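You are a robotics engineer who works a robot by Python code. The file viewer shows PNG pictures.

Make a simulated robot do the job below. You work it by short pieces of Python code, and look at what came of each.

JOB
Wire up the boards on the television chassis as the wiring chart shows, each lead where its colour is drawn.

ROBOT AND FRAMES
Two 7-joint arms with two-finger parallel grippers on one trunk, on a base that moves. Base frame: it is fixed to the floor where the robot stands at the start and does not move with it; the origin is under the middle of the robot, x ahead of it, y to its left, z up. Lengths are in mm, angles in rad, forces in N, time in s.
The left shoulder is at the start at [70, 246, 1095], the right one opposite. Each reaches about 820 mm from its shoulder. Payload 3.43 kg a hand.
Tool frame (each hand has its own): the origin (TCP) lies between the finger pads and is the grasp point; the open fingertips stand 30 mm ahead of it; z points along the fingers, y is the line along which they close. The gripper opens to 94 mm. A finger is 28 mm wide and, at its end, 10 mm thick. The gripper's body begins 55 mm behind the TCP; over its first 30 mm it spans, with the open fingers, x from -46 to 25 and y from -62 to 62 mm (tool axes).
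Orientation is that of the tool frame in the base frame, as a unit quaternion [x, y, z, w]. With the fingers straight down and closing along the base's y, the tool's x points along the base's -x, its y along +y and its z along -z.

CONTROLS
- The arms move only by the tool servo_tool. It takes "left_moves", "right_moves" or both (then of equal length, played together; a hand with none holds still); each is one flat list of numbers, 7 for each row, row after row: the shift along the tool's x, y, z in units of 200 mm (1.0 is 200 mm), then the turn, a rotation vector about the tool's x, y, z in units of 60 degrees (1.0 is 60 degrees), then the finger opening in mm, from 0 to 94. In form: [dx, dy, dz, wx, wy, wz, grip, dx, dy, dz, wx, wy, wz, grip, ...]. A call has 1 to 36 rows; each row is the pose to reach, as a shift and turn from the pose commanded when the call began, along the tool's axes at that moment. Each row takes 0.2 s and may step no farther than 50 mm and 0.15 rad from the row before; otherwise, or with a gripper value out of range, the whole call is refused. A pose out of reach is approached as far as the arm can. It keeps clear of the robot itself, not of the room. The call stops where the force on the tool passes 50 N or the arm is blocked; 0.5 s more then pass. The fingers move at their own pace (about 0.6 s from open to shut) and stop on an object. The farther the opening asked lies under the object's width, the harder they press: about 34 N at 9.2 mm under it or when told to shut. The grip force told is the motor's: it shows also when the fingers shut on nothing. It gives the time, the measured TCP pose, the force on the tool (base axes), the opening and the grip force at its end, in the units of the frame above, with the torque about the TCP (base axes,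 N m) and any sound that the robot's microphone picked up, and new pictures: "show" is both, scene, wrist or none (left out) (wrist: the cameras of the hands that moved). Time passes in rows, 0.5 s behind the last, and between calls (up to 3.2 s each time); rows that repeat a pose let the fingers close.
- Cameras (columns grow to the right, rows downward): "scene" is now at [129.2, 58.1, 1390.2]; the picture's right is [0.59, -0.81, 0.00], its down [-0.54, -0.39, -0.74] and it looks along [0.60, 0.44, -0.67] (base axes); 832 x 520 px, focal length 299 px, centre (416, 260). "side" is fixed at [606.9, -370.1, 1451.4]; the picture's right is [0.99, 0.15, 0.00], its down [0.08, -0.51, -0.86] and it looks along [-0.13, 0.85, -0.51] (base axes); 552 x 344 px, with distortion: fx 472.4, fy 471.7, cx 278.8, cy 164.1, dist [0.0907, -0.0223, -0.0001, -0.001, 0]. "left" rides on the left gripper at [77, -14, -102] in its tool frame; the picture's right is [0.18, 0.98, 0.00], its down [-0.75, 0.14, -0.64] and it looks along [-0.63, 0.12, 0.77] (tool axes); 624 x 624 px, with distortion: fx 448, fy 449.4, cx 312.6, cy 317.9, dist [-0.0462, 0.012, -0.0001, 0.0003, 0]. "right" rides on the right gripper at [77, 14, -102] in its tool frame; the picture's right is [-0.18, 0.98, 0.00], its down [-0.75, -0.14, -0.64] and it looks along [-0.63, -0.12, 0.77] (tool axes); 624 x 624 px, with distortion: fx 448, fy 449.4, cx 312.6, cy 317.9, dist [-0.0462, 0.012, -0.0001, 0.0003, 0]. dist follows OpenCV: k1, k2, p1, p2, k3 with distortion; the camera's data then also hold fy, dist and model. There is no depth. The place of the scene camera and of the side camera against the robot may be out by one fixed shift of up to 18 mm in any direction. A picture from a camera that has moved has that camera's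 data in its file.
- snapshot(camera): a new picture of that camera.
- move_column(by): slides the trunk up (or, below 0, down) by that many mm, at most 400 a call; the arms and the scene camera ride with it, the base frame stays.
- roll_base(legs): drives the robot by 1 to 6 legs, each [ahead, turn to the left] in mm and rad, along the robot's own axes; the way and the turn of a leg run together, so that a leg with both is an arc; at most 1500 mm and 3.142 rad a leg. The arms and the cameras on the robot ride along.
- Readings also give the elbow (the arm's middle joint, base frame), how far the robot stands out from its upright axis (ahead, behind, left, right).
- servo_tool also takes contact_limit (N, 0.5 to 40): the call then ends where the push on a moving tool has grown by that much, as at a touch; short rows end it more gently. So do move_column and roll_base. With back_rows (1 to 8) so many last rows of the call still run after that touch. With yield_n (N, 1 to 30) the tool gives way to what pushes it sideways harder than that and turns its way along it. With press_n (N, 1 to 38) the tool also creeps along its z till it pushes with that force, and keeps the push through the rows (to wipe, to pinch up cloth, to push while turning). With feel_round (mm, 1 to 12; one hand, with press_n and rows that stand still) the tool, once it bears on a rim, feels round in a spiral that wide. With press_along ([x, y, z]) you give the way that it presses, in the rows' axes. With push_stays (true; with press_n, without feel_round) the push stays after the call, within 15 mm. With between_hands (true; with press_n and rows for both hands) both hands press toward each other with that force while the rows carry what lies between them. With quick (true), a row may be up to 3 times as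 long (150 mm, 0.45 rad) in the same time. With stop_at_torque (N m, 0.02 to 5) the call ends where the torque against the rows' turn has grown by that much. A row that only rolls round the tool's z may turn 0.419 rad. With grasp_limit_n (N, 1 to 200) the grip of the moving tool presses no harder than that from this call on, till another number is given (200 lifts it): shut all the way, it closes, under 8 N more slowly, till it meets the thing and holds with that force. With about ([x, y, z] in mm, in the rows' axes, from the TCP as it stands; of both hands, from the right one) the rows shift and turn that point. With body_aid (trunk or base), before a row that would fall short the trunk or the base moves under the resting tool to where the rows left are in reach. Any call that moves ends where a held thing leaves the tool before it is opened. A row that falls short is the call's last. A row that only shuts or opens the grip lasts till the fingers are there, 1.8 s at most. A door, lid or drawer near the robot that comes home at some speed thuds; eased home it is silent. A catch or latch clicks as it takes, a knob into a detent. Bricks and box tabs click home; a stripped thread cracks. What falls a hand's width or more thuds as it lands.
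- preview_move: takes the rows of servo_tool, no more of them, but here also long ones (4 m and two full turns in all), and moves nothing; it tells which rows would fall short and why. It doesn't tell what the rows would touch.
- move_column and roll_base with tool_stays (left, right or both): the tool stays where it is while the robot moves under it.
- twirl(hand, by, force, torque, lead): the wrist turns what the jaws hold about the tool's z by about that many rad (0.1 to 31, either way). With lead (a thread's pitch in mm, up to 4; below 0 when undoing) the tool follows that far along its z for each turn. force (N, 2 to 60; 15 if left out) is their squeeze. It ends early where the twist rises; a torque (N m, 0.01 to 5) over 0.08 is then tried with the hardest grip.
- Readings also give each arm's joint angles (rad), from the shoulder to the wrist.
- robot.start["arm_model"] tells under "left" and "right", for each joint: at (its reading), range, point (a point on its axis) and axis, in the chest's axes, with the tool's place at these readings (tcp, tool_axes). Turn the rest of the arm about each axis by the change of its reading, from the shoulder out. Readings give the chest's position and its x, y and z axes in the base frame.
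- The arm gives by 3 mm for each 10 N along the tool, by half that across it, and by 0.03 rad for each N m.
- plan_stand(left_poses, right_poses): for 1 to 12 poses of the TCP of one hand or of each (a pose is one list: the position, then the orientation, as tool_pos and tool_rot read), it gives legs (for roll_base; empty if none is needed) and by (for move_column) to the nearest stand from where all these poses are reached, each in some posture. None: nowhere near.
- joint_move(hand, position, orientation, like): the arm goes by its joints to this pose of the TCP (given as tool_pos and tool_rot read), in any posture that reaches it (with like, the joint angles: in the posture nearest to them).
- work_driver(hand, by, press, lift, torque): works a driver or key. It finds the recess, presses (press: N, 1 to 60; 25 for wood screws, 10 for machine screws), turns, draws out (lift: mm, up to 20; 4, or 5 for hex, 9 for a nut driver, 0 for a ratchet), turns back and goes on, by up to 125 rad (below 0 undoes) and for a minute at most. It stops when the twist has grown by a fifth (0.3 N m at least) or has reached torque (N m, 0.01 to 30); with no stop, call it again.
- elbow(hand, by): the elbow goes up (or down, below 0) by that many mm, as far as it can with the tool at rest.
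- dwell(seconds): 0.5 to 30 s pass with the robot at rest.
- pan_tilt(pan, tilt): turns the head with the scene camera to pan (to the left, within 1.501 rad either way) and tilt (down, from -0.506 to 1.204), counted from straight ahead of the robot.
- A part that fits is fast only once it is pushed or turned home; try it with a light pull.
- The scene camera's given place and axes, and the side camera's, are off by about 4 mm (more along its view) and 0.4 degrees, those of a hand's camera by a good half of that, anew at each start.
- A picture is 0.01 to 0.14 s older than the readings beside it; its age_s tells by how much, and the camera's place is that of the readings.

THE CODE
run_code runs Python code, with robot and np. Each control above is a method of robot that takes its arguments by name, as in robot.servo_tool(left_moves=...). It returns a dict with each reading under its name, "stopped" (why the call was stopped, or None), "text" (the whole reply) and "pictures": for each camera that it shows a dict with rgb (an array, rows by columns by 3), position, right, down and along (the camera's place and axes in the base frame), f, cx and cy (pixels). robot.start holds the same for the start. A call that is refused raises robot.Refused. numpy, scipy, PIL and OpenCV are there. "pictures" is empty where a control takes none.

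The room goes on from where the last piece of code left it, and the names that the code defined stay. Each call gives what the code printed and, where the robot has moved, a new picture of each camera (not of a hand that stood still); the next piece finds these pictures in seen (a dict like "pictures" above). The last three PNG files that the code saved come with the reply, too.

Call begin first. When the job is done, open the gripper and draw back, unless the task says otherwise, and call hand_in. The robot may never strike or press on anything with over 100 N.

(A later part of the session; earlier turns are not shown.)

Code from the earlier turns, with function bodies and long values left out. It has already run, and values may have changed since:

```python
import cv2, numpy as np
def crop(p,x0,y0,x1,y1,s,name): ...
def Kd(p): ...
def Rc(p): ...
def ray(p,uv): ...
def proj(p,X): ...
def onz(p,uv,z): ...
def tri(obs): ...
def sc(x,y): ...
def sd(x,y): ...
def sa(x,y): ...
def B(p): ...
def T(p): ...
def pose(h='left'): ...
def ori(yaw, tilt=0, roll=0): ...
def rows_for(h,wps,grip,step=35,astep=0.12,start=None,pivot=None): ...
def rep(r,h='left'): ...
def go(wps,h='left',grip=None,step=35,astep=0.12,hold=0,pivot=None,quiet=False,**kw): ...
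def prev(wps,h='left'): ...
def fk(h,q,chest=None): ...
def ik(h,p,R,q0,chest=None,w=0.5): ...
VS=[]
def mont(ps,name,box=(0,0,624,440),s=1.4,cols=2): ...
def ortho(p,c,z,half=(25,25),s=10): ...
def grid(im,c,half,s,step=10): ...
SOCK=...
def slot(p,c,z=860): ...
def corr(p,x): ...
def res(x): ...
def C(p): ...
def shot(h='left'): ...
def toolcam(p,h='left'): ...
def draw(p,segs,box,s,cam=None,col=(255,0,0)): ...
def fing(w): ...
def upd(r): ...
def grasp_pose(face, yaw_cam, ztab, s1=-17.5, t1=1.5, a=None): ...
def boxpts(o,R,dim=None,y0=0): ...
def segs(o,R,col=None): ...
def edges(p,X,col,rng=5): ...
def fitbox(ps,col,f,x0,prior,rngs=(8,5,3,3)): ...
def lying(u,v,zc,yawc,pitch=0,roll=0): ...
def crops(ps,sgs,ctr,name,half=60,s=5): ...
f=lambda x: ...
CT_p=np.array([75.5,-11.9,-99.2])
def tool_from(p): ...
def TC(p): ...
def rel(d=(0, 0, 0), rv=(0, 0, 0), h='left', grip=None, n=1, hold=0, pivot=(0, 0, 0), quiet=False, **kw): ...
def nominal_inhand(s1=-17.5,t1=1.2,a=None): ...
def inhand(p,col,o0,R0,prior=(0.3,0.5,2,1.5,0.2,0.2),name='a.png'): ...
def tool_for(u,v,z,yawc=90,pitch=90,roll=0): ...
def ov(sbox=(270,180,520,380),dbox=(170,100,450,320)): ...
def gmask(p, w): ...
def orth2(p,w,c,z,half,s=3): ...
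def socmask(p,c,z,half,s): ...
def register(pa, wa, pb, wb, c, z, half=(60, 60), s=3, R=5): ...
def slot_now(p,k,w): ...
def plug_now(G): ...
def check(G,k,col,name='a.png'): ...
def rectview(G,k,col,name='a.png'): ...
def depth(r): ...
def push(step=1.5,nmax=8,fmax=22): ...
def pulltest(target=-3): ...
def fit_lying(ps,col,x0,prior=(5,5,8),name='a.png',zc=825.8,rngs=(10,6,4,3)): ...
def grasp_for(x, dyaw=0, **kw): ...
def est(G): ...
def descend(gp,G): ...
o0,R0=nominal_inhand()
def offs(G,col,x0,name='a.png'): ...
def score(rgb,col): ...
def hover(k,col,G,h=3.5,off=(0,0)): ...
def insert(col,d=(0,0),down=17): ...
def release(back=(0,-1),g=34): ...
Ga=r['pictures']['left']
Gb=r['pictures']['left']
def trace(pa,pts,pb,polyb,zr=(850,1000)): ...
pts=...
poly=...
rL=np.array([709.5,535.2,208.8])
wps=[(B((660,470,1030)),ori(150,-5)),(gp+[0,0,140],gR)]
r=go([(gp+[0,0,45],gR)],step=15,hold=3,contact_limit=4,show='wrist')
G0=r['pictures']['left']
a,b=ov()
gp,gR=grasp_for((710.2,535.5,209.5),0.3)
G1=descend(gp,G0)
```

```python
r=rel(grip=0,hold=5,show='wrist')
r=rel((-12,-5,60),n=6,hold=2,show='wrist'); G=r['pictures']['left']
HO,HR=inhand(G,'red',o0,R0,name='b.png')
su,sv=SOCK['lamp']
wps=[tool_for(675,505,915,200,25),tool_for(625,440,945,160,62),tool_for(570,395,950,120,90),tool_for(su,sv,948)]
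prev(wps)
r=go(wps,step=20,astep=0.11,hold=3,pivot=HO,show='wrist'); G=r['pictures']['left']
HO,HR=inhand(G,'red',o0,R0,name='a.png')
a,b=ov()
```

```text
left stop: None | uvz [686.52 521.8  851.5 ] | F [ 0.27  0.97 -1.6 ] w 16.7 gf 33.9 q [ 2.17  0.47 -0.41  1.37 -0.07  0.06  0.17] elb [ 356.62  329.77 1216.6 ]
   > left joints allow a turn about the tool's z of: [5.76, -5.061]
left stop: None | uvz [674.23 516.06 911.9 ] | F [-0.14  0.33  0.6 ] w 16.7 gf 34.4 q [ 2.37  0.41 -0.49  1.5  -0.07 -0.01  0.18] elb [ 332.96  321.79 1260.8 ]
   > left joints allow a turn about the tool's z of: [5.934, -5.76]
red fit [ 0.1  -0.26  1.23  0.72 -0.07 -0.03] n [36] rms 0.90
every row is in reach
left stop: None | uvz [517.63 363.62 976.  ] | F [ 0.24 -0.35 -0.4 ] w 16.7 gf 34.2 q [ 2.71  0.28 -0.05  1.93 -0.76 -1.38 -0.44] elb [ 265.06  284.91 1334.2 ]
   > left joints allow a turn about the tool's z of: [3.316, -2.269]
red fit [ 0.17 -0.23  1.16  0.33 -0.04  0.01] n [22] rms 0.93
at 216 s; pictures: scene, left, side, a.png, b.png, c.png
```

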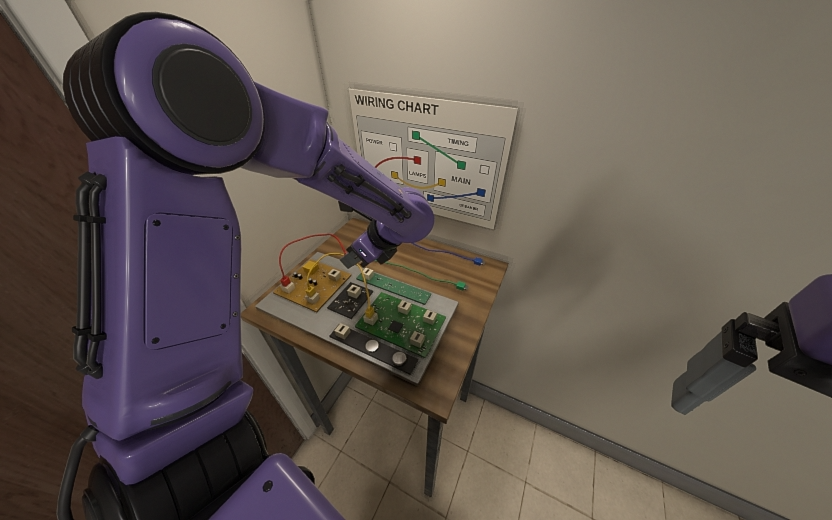

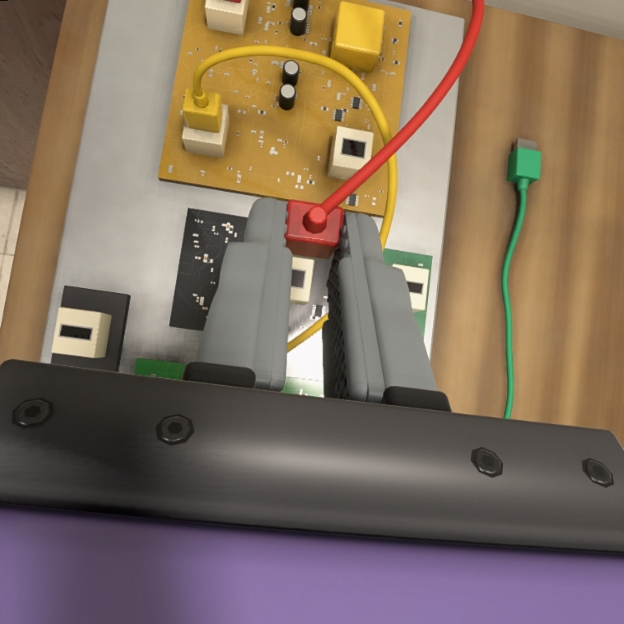

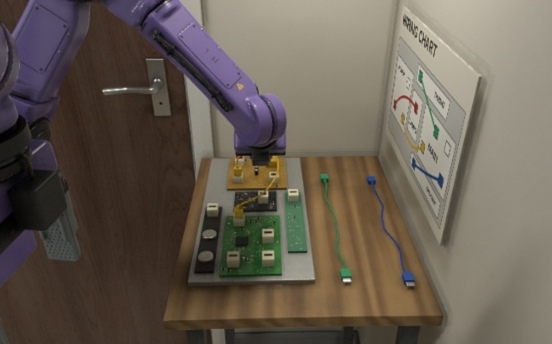

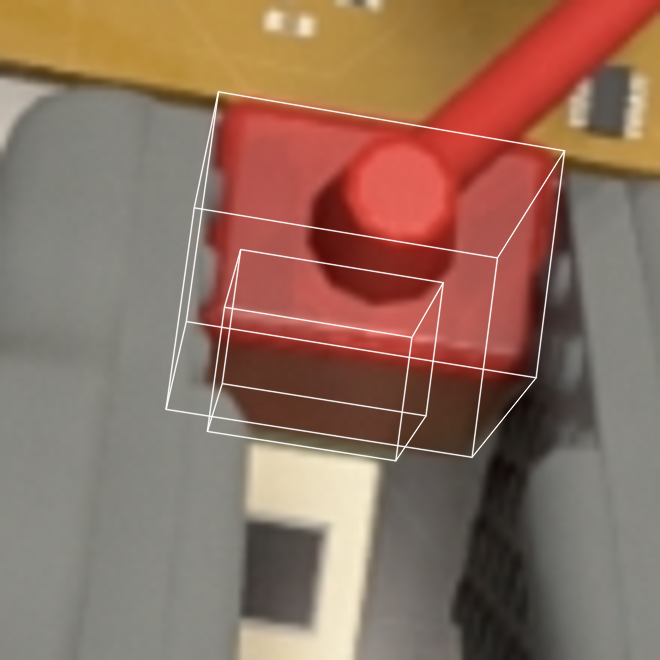

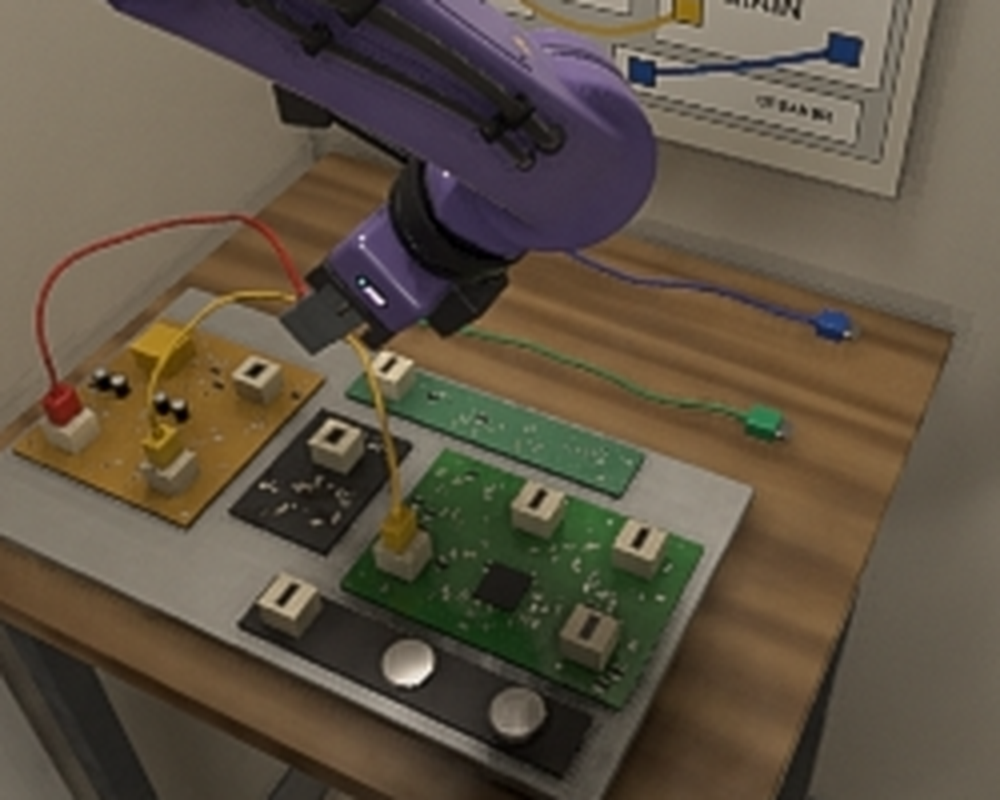

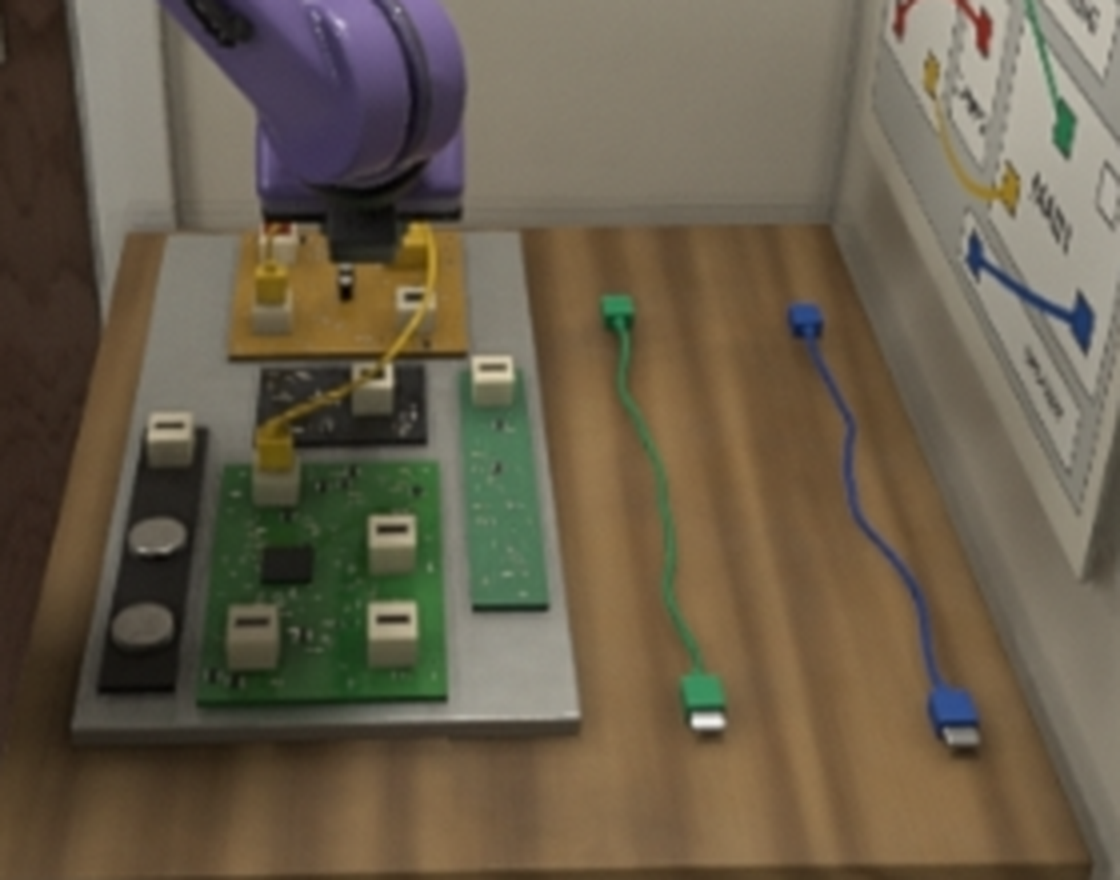

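```python
wps=[tool_for(su-8,sv+18,930),tool_for(su-8,sv+18,884),tool_for(su,sv,882)]
r=go(wps,step=6,hold=3,contact_limit=4,show='wrist'); G=r['pictures']['left']
rectview(G,'lamp','red')
a,b=ov()
```

```text
left stop: None | uvz [516.75 365.5  911.8 ] | F [ 0.67 -0.83 -0.4 ] w 16.7 gf 34.2 q [ 2.53  0.28 -0.05  1.93 -0.9  -1.26 -0.32] elb [ 309.   277.3 1307. ]
   > left joints allow a turn about the tool's z of: [3.142, -2.618]
tip [518.24 389.64 870.69]
at 220 s; pictures: scene, left, side, a.png, b.png, c.png
```

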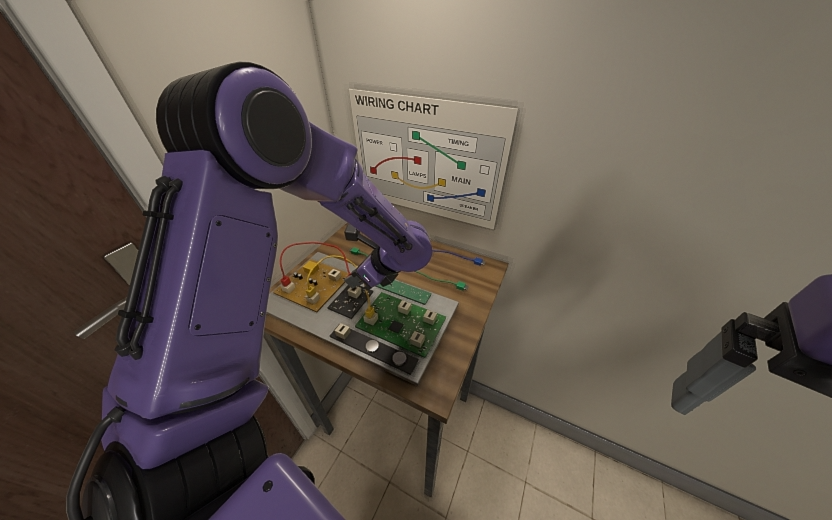

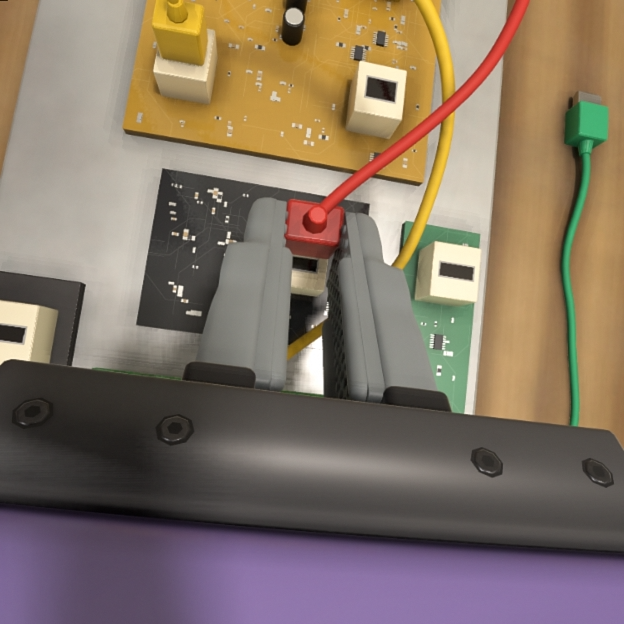

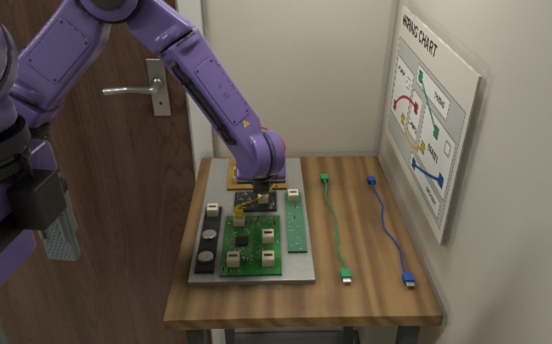

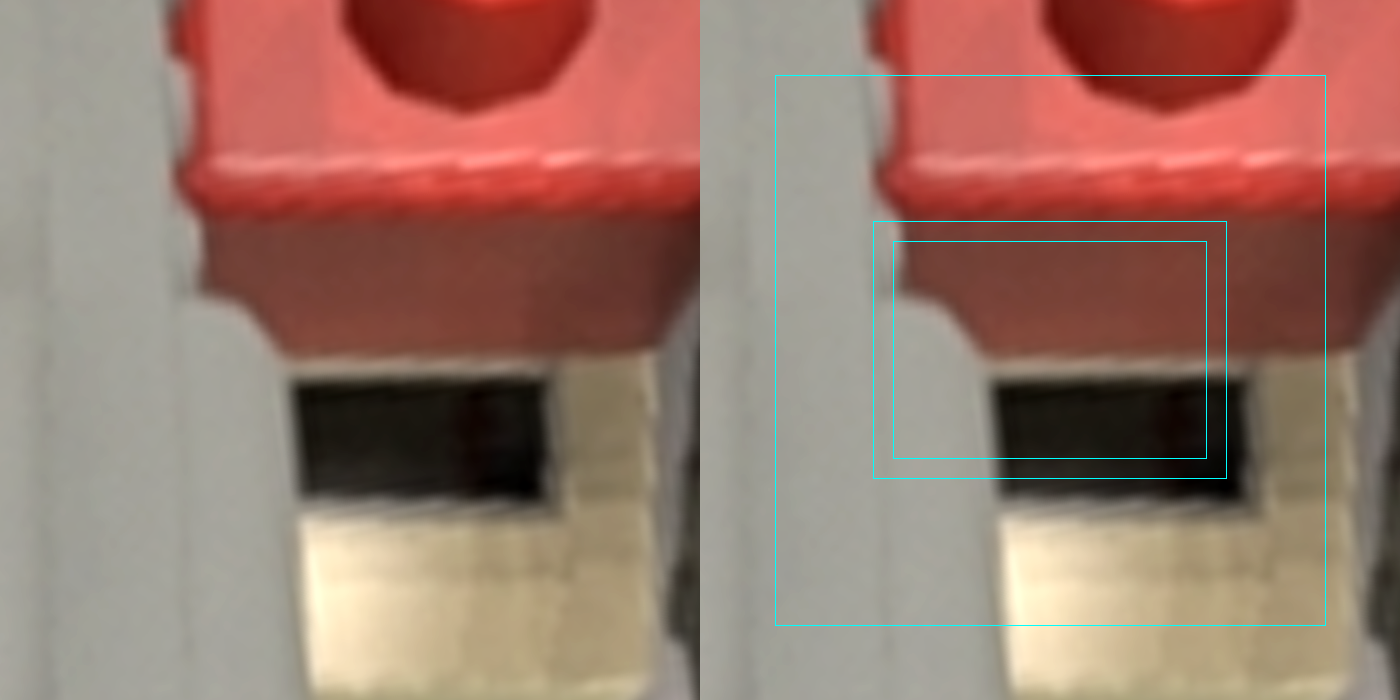

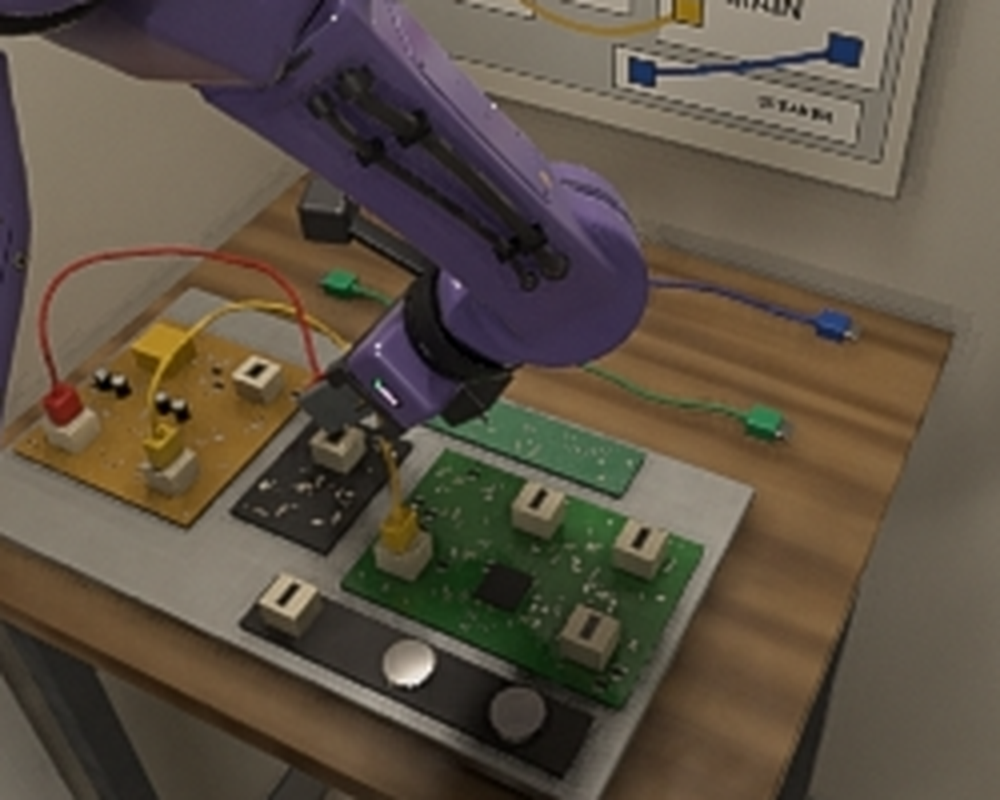

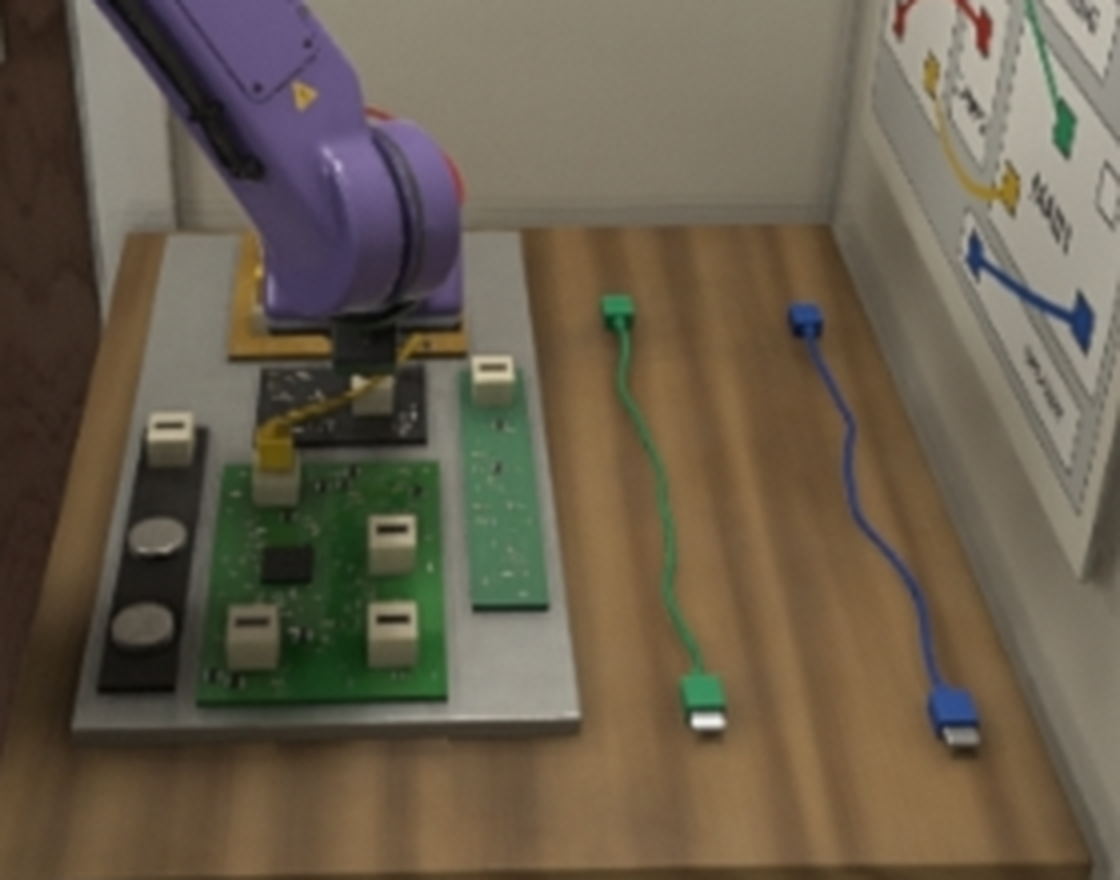

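```python
r=rel((1.5,-1.6,-8.5),n=3,hold=4,contact_limit=5,show='wrist'); G=r['pictures']['left']
print(plug_now(G)[1]*57.3); rectview(G,'lamp','red')
```

```text
left stop: None | uvz [519.38 362.59 903.9 ] | F [ 0.04 -0.92  0.2 ] w 16.7 gf 34.4 q [ 2.51  0.28 -0.04  1.92 -0.9  -1.25 -0.31] elb [ 311.97  275.14 1299.2 ]
   > left joints allow a turn about the tool's z of: [3.142, -2.618]
[[ 57.3   -0.48  -0.27]
 [ -0.27  -0.03 -57.3 ]
 [  0.48  57.3   -0.04]]
tip [517.11 388.77 861.95]
at 222 s; pictures: scene, left, side, a.png
```

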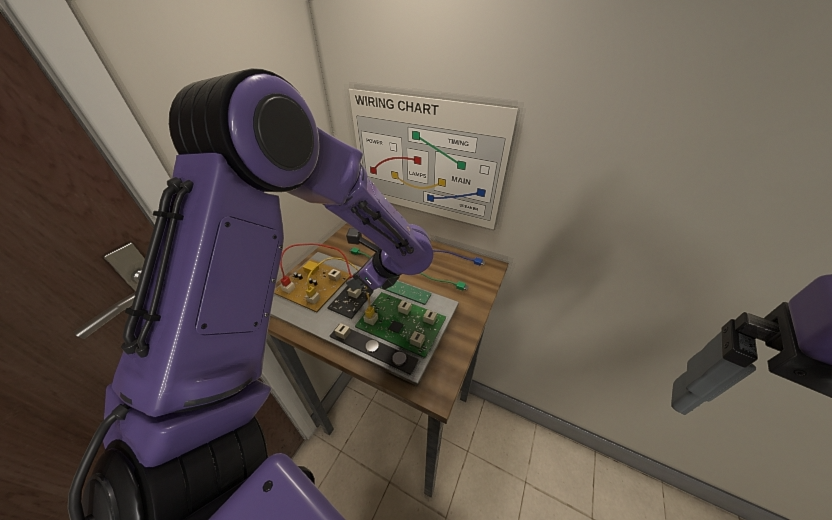

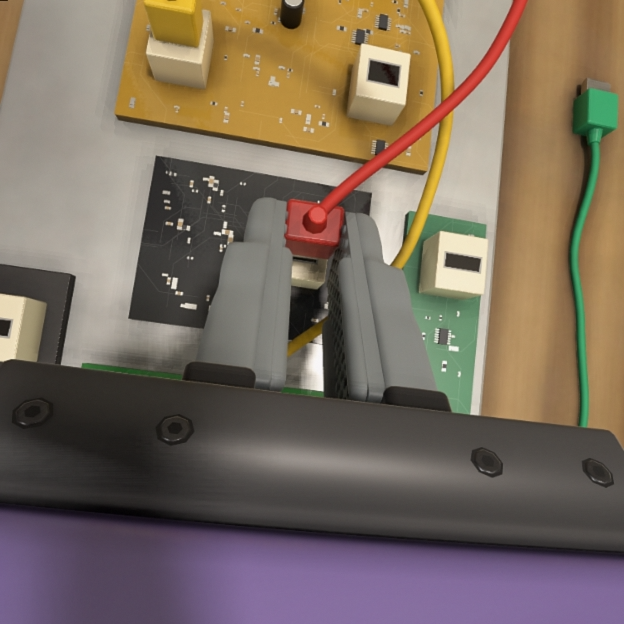

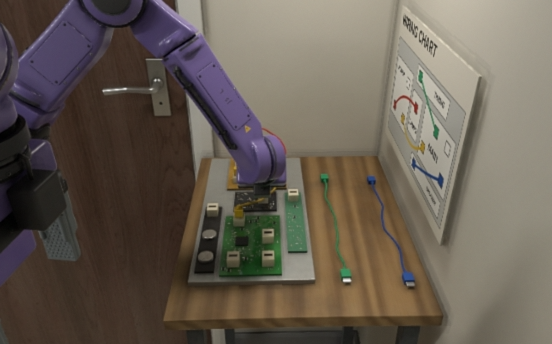

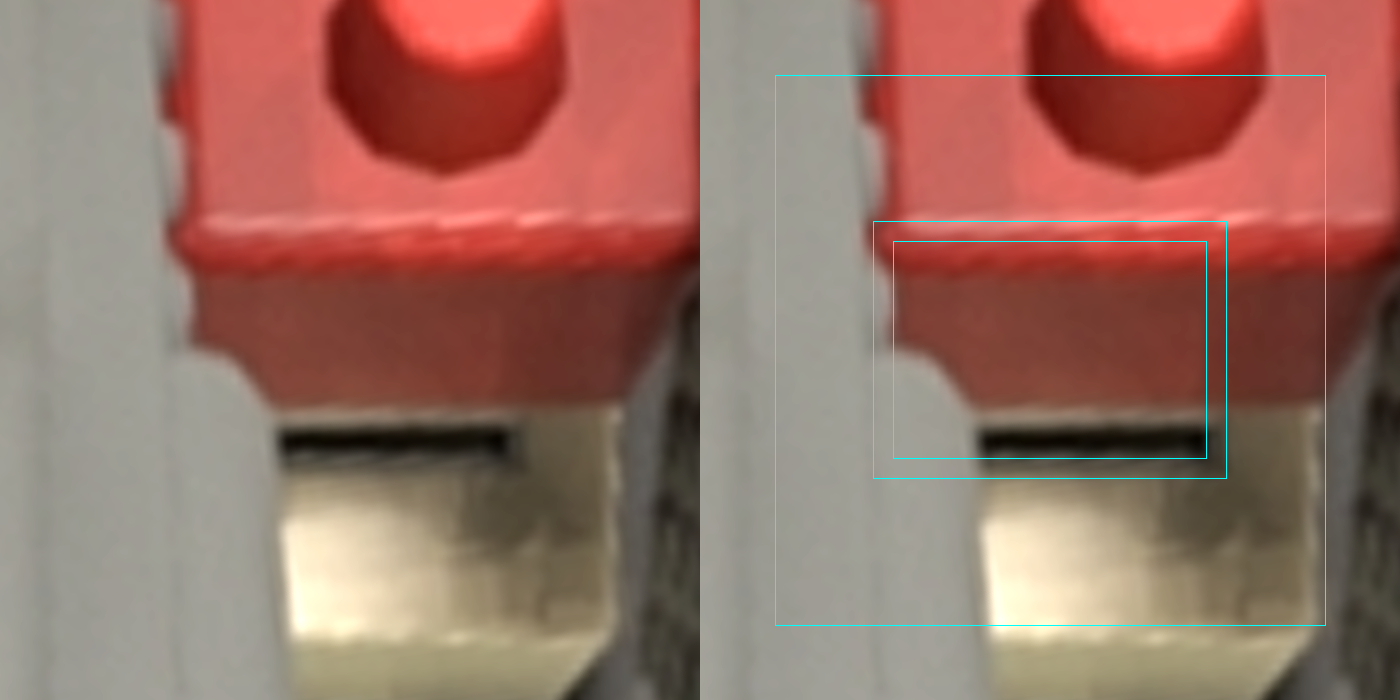

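```python
G,ok=insert('red',(0,0)); print(ok)
if ok: G=pulltest()
```

```text
stopped in row 16 (left hand): the force on the tool changed by as much as was asked; the commanded pose now lies on the row's line, as far along as the tool got []
  face above socket: cam 5.4  reading 4.6 torque [ 0.1   0.01 -0.01]
0 F [-1.4   2.99  2.9 ] []  face above socket: cam 5.3  reading 4.5 torque [ 0.15 -0.01  0.04]
1 F [-1.65  2.73  7.7 ] []  face above socket: cam 5.6  reading 4.4 torque [0.29 0.02 0.03]
2 F [-1.83  2.86 10.6 ] []  face above socket: cam 4.8  reading 3.9 torque [0.41 0.03 0.06]
3 F [-1.49  4.73  9.4 ] ['heard: snap']  face above socket: cam 3.3  reading 0.0 torque [0.37 0.02 0.01]
4 F [-0.4   4.03 11.2 ] []  face above socket: cam 0.3  reading -0.9 torque [0.4  0.08 0.07]
5 F [-1.75  3.87 15.3 ] []  face above socket: cam -0.2  reading -1.0 torque [0.48 0.12 0.02]
True
pull F [-0.56  4.26  8.7 ] []  face above socket: cam 0.0  reading -1.0 torque [ 0.34  0.06 -0.01]
pull F [-1.27  2.56 -1.8 ] []  face above socket: cam -0.3  reading -1.0 torque [0.13 0.04 0.02]
pull F [-2.6   1.38 -5.1 ] []  face above socket: cam -0.7  reading -1.1 torque [-0.07  0.07  0.03]
relax F [-1.61  1.81 -0.5 ]  face above socket: cam -0.6  reading -1.1 torque [-0.02  0.07  0.06]
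at 233 s; pictures: scene, left, side
```

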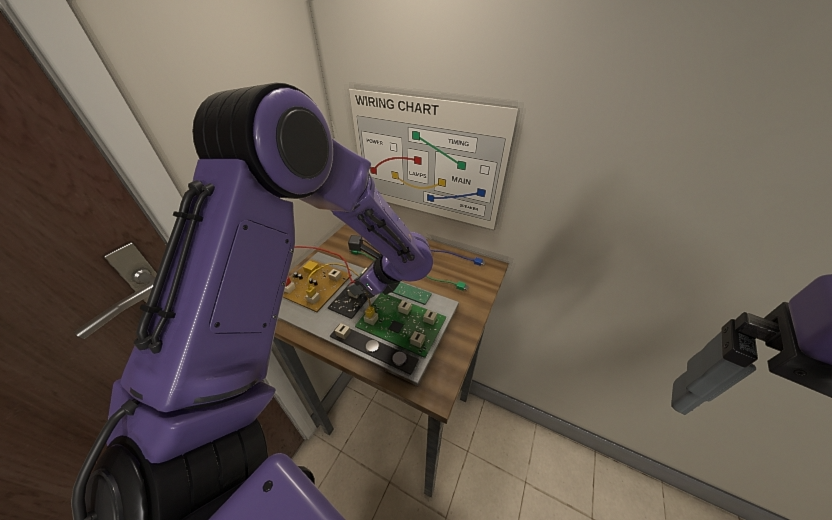

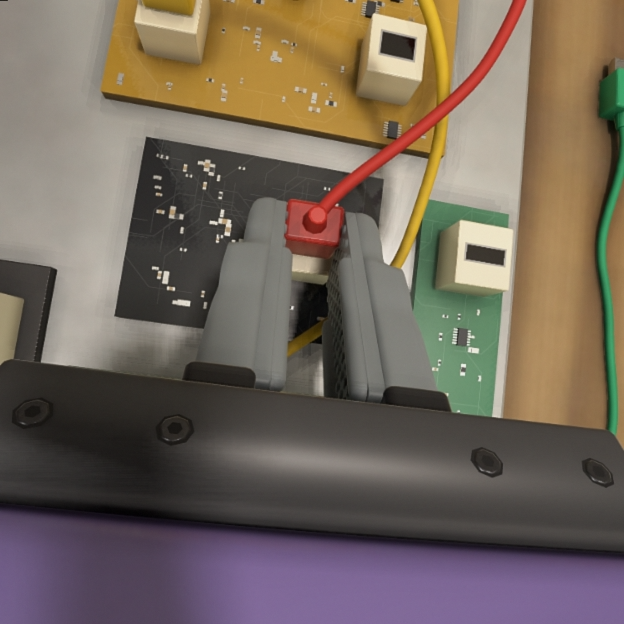

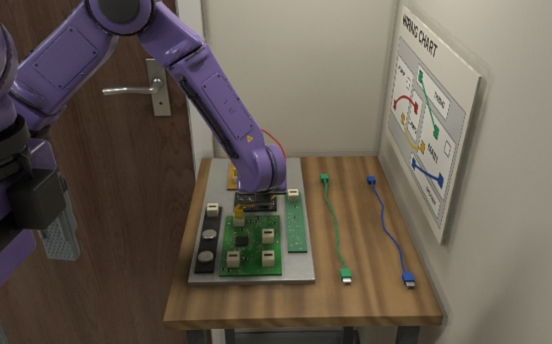

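```python
r=rel(grip=28,hold=4,quiet=True); p,R=pose()
r=go([(p+B((0,-18,25)),R),(p+B((0,-40,90)),R)],step=8,hold=1,contact_limit=5)
r=go([(B((560,340,1040)),ori(90,35))],grip=94,hold=3,show='wrist'); Ga=r['pictures']['left']
a,b=ov()
```

```text
left stop: None | uvz [519.4  325.01 976.  ] | F [ 1.  -1.8 -0.2] w 27.5 gf 0.0 q [ 2.67  0.2   0.02  1.92 -0.68 -1.41 -0.38] elb [ 277.2   256.65 1332.8 ]
   > left joints allow a turn about the tool's z of: [3.491, -1.92]
left stop: None | uvz [ 558.67  337.94 1039.4 ] | F [-0.01 -0.61  0.5 ] w 94.0 gf 0.2 q [ 2.74  0.34  0.04  1.7  -0.53 -1.55 -0.61] elb [ 263.78  298.85 1333.3 ]
   > left joints allow a turn about the tool's z of: [3.316, -2.793]
at 240 s; pictures: scene, left, side, b.png, c.png
```

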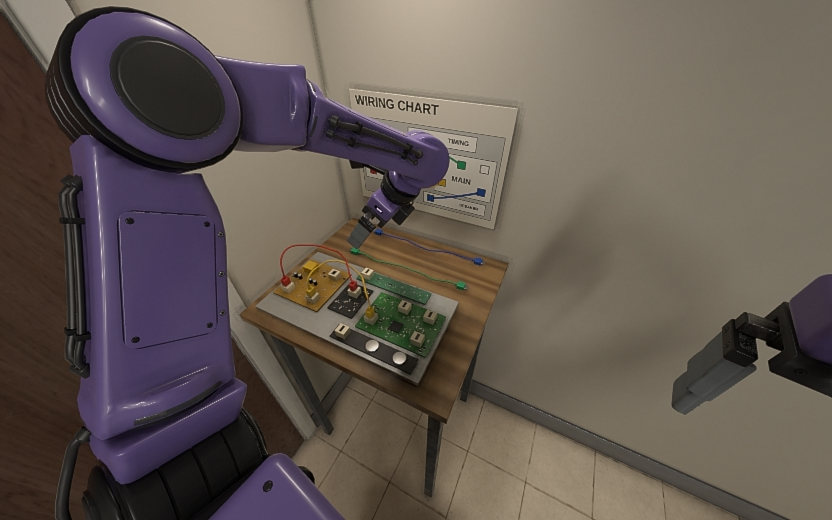

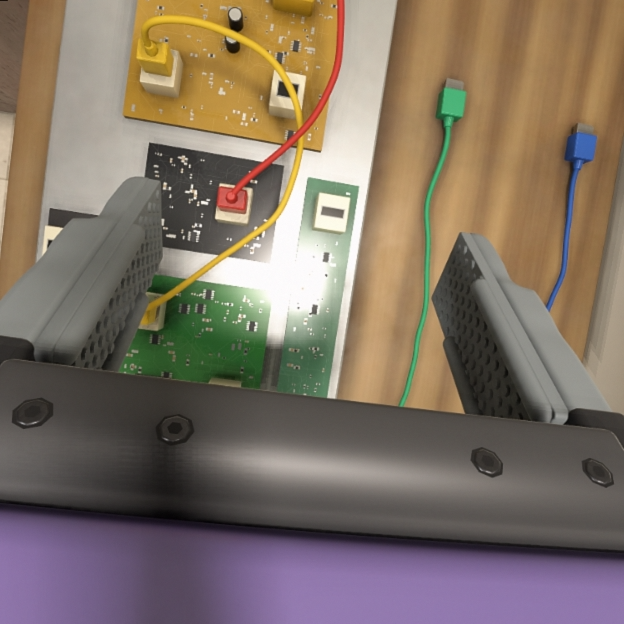

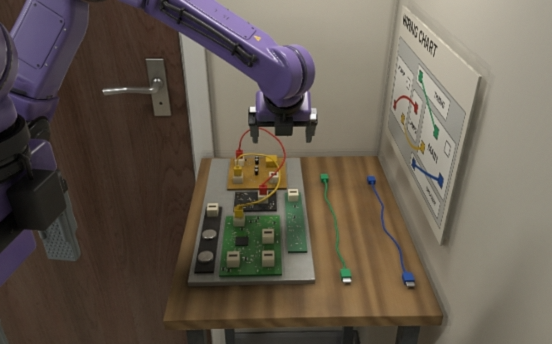

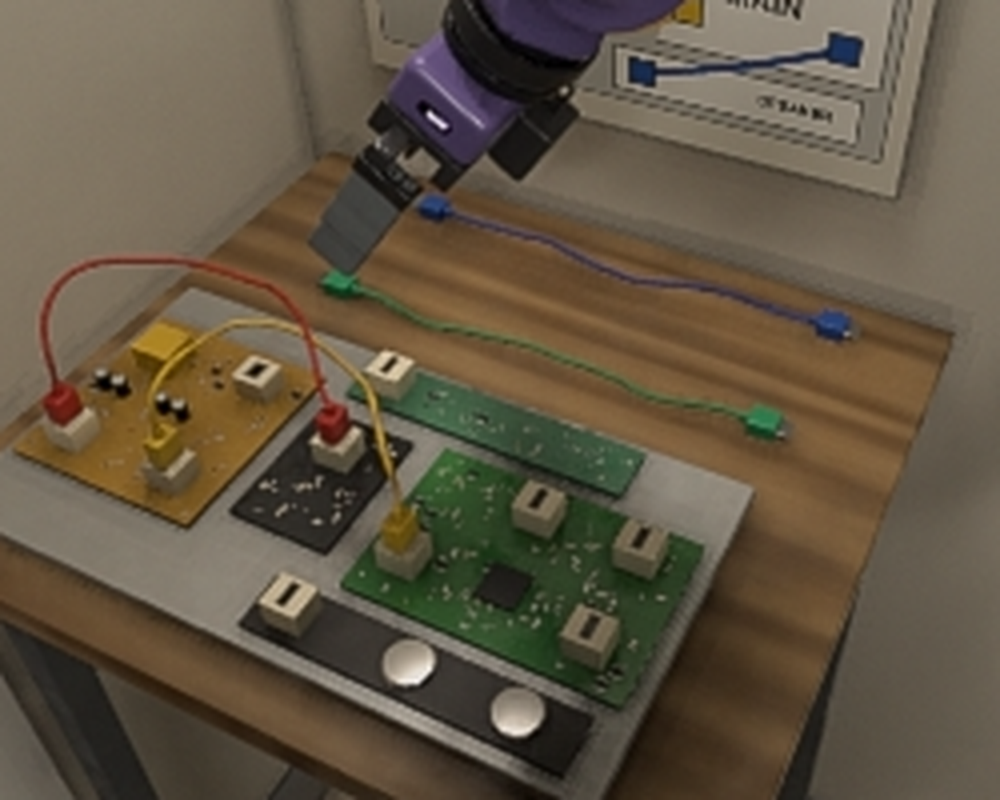

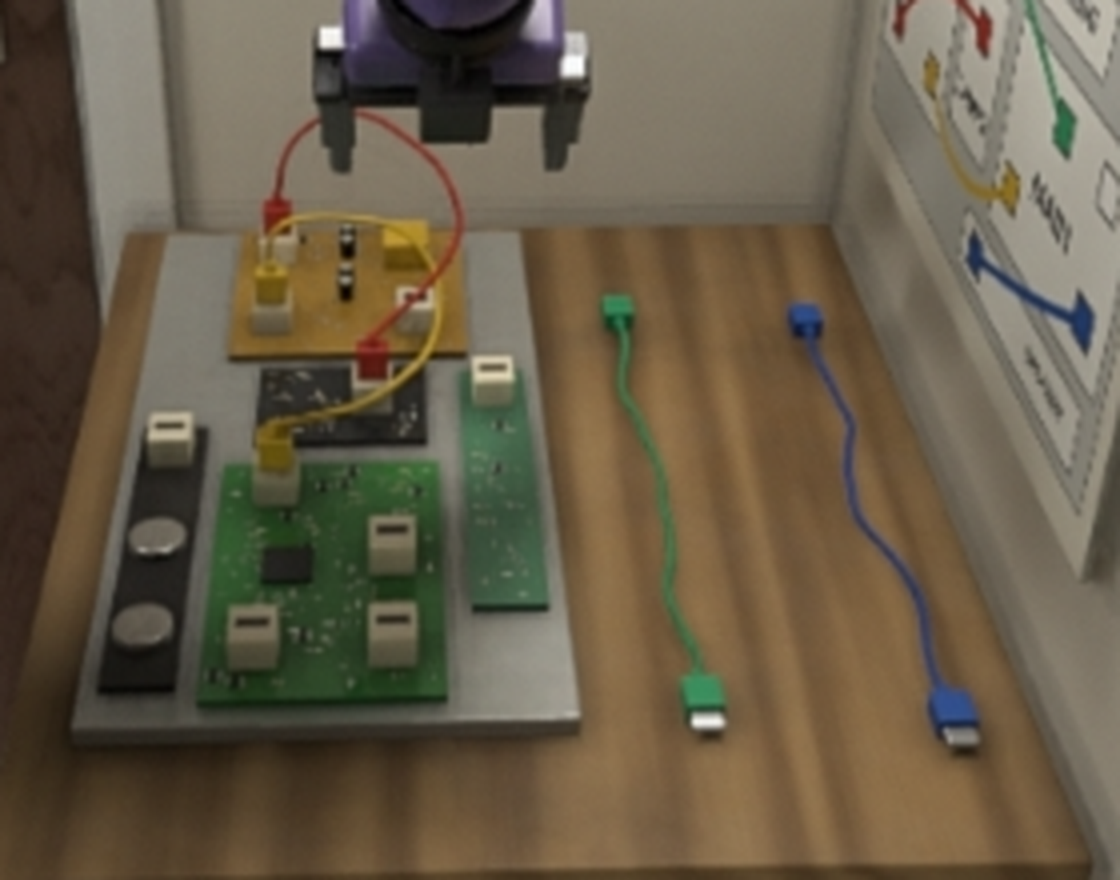

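```python
AG=48; o0,R0=nominal_inhand()
gL=fit_lying([C(Ga),C(VS[5])],'green',(667.2,504,270),name=None)
gp,gR=grasp_for((gL[0],gL[1],270),0); print(T(gp),'cam',T(gp+gR@CT_p))
wps=[(B((640,400,1040)),ori(170,0)),(B((665,450,1010)),ori(255,-25)),(gp+[0,0,100],gR)]
prev(wps+[(gp,gR)])
r=go(wps,grip=34,astep=0.13,quiet=True)
r=go([(gp+[0,0,45],gR)],step=15,hold=3,contact_limit=4,show='wrist'); G0=r['pictures']['left']
x=fit_lying([C(G0)],'green',gL)
```

```text
green fit [667.12 504.   271.21] n [23, 37] rms 0.69
[667.12 473.58 851.78] cam [679.02 349.34 862.05]
left hand would fall short: row 16, 17, 18 (row 16: joint 7 at its end (1 is at the shoulder); short by 3.0 mm and 0.646 rad; another posture of the arm reaches the last pose; with body_aid the robot looks for a place from which the rows are in reach)
left stop: None | uvz [667.96 473.91 896.7 ] | F [0.12 0.08 0.2 ] w 34.1 gf 0.0 q [ 1.86 -0.04 -0.78  1.06  0.16 -1.01  1.86] elb [ 392.19  189.89 1156.  ]
   > left joints allow a turn about the tool's z of: [5.411, -1.396]
green fit [665.8  505.44 271.24] n [50] rms 0.32
at 250 s; pictures: scene, left, side, a.png
```

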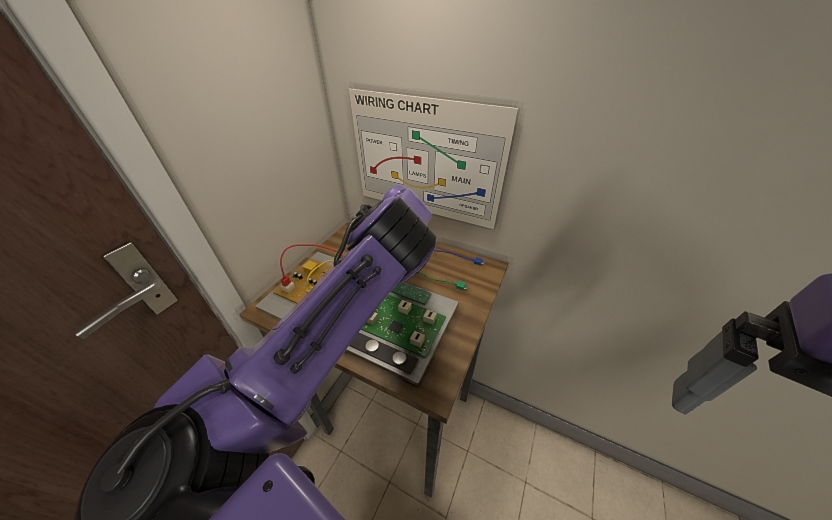

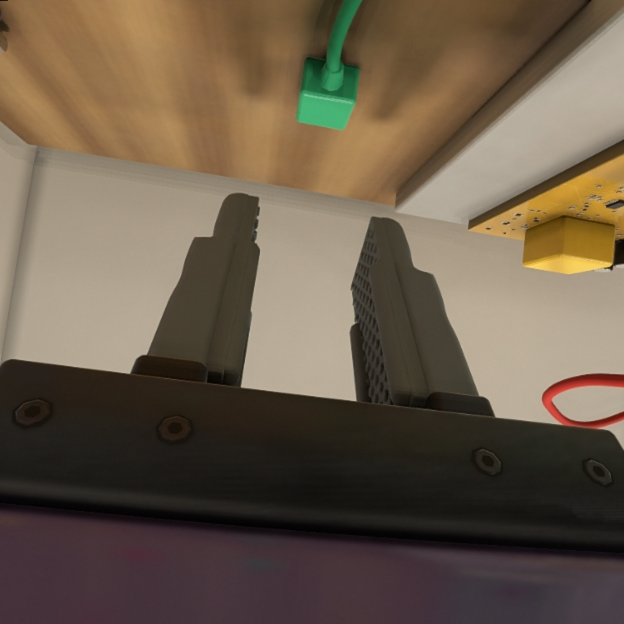

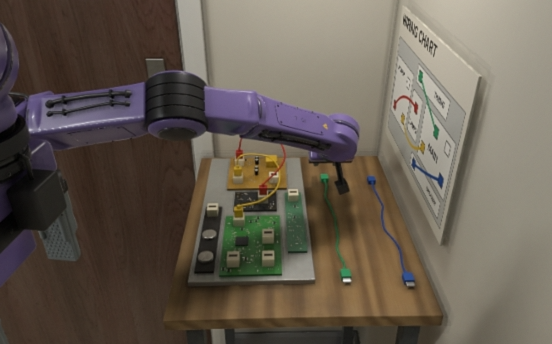

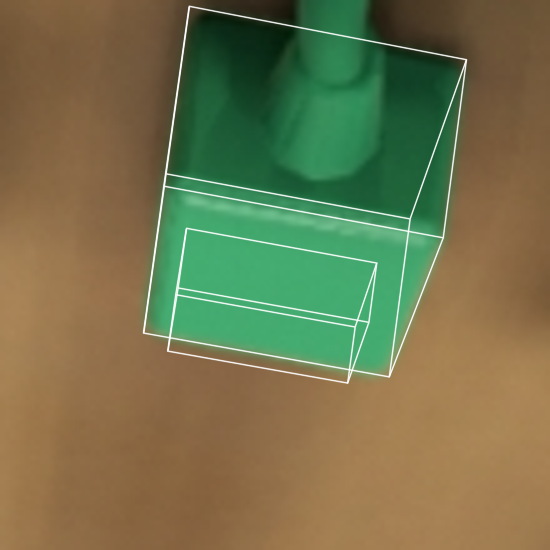

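```python
gp,gR=grasp_for((666.7,504.6,270),0)
HO,HR=o0+R0@[0,0,0.8],R0.copy()
su,sv=SOCK['timing']
rr=prev([(gp,gR),(gp+[0,0,60],gR),tool_for(650,440,930,270,40),tool_for(610,385,935,270,90),tool_for(su,sv,920,270,90),tool_for(su,sv,857,270,90)])
if 'every row is in reach' in rr['text']:
    G1=descend(gp,G0); print(T(est(G1)[0]),T(gp))
    x,d=offs(G1,'green',(666.7,504.6,270))
```

```text
every row is in reach
corr [ -0.15   0.78 -45.15]
stopped in row 10 (left hand): the force on the tool changed by as much as was asked; the commanded pose now lies on the row's line, as far along as the tool got corner [666.99 487.3  820.46]
left stop: None | uvz [666.74 473.92 852.7 ] | F [0.12 0.08 0.  ] w 34.1 gf 0.0 q [ 1.76 -0.02 -0.78  1.    0.16 -0.98  1.91] elb [ 400.75  195.78 1125.8 ]
   > left joints allow a turn about the tool's z of: [5.411, -1.222]
[666.89 473.93 851.69] [666.7  474.17 851.78]
green fit [666.89 507.17 270.1    0.32] n [44] rms 0.66
offset from the planned place [-0.1   2.8   0.32]
at 255 s; pictures: scene, left, side, a.png
```

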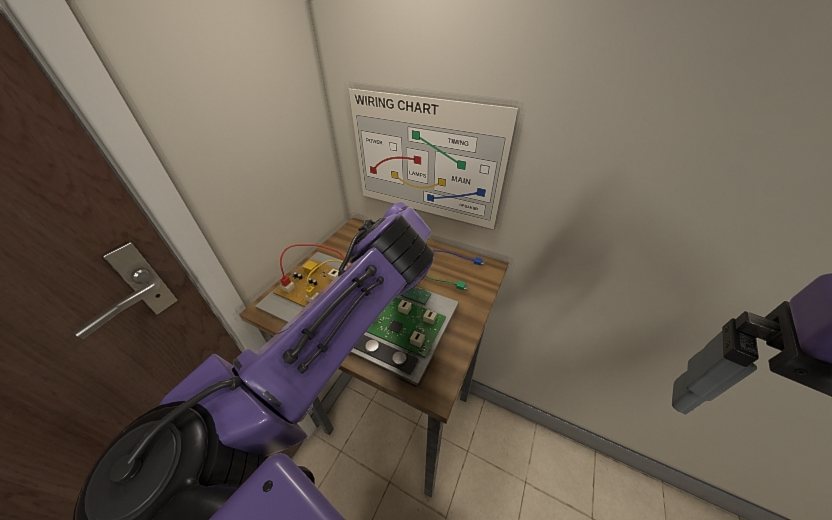

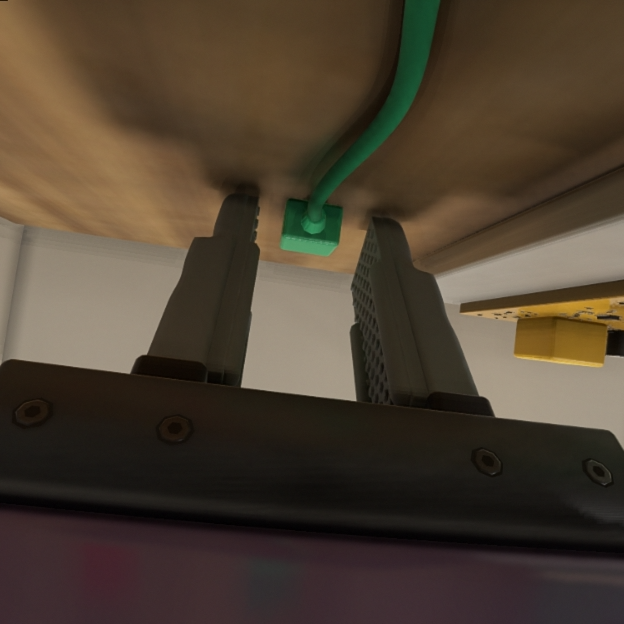

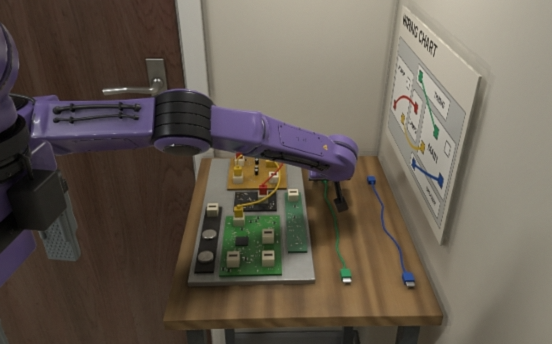

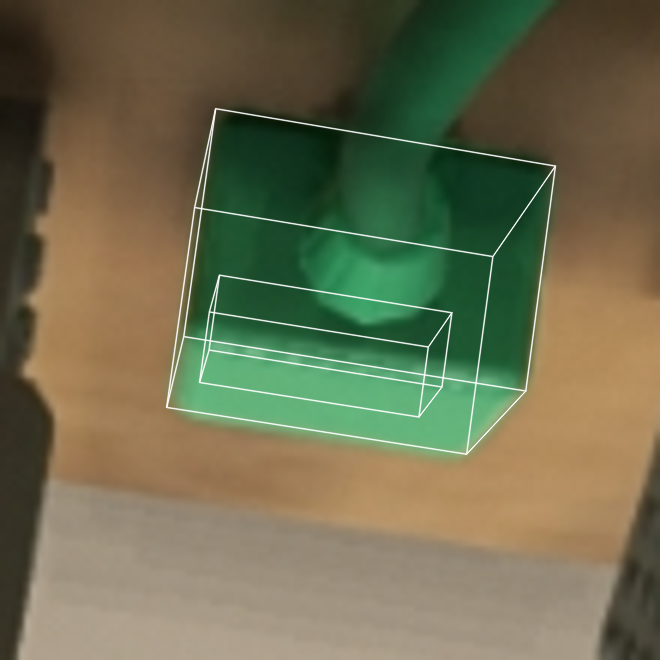

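```python
r=rel((0,0.5,0),quiet=True)
r=rel(grip=0,hold=5,show='wrist')
r=rel((0,-12,50),n=5,hold=2,show='wrist'); G=r['pictures']['left']
HO,HR=inhand(G,'green',o0,R0,name='b.png')
wps=[tool_for(645,440,925,270,45),tool_for(615,380,935,270,90),tool_for(su,378,930,270,90)]
rr=prev(wps)
if 'every row is in reach' in rr['text']:
    r=go(wps,step=20,astep=0.1,hold=3,pivot=HO,show='wrist'); G=r['pictures']['left']
    inhand(G,'green',o0,R0,name='a.png')
    a,b=ov(sbox=(240,120,490,320))
```

```text
left stop: None | uvz [668.47 475.64 851.9 ] | F [ 0.51  0.01 -0.1 ] w 16.8 gf 34.0 q [ 1.75 -0.01 -0.78  1.    0.16 -0.98  1.91] elb [ 400.8   197.19 1123.9 ]
   > left joints allow a turn about the tool's z of: [5.411, -1.222]
left stop: None | uvz [665.71 463.54 900.7 ] | F [1.14 0.1  0.4 ] w 16.8 gf 34.2 q [ 1.87 -0.06 -0.78  1.08  0.17 -1.02  1.87] elb [ 391.98  183.02 1157.6 ]
   > left joints allow a turn about the tool's z of: [5.585, -1.396]
green fit [ 1.08 -1.05  1.02 -1.83 -0.01  1.07] n [45] rms 0.88
every row is in reach
left stop: None | uvz [585.17 403.   961.7 ] | F [-0.7  -0.49 -0.3 ] w 16.7 gf 34.0 q [ 2.44  0.8  -0.24  1.12  0.82 -1.75  1.52] elb [ 297.73  412.15 1225.  ]
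   > left joints allow a turn about the tool's z of: [5.061, -1.571]
green fit [ 0.87 -0.22 -0.73 -0.11  0.02  0.15] n [25] rms 1.25
at 263 s; pictures: scene, left, side, a.png, b.png, c.png
```

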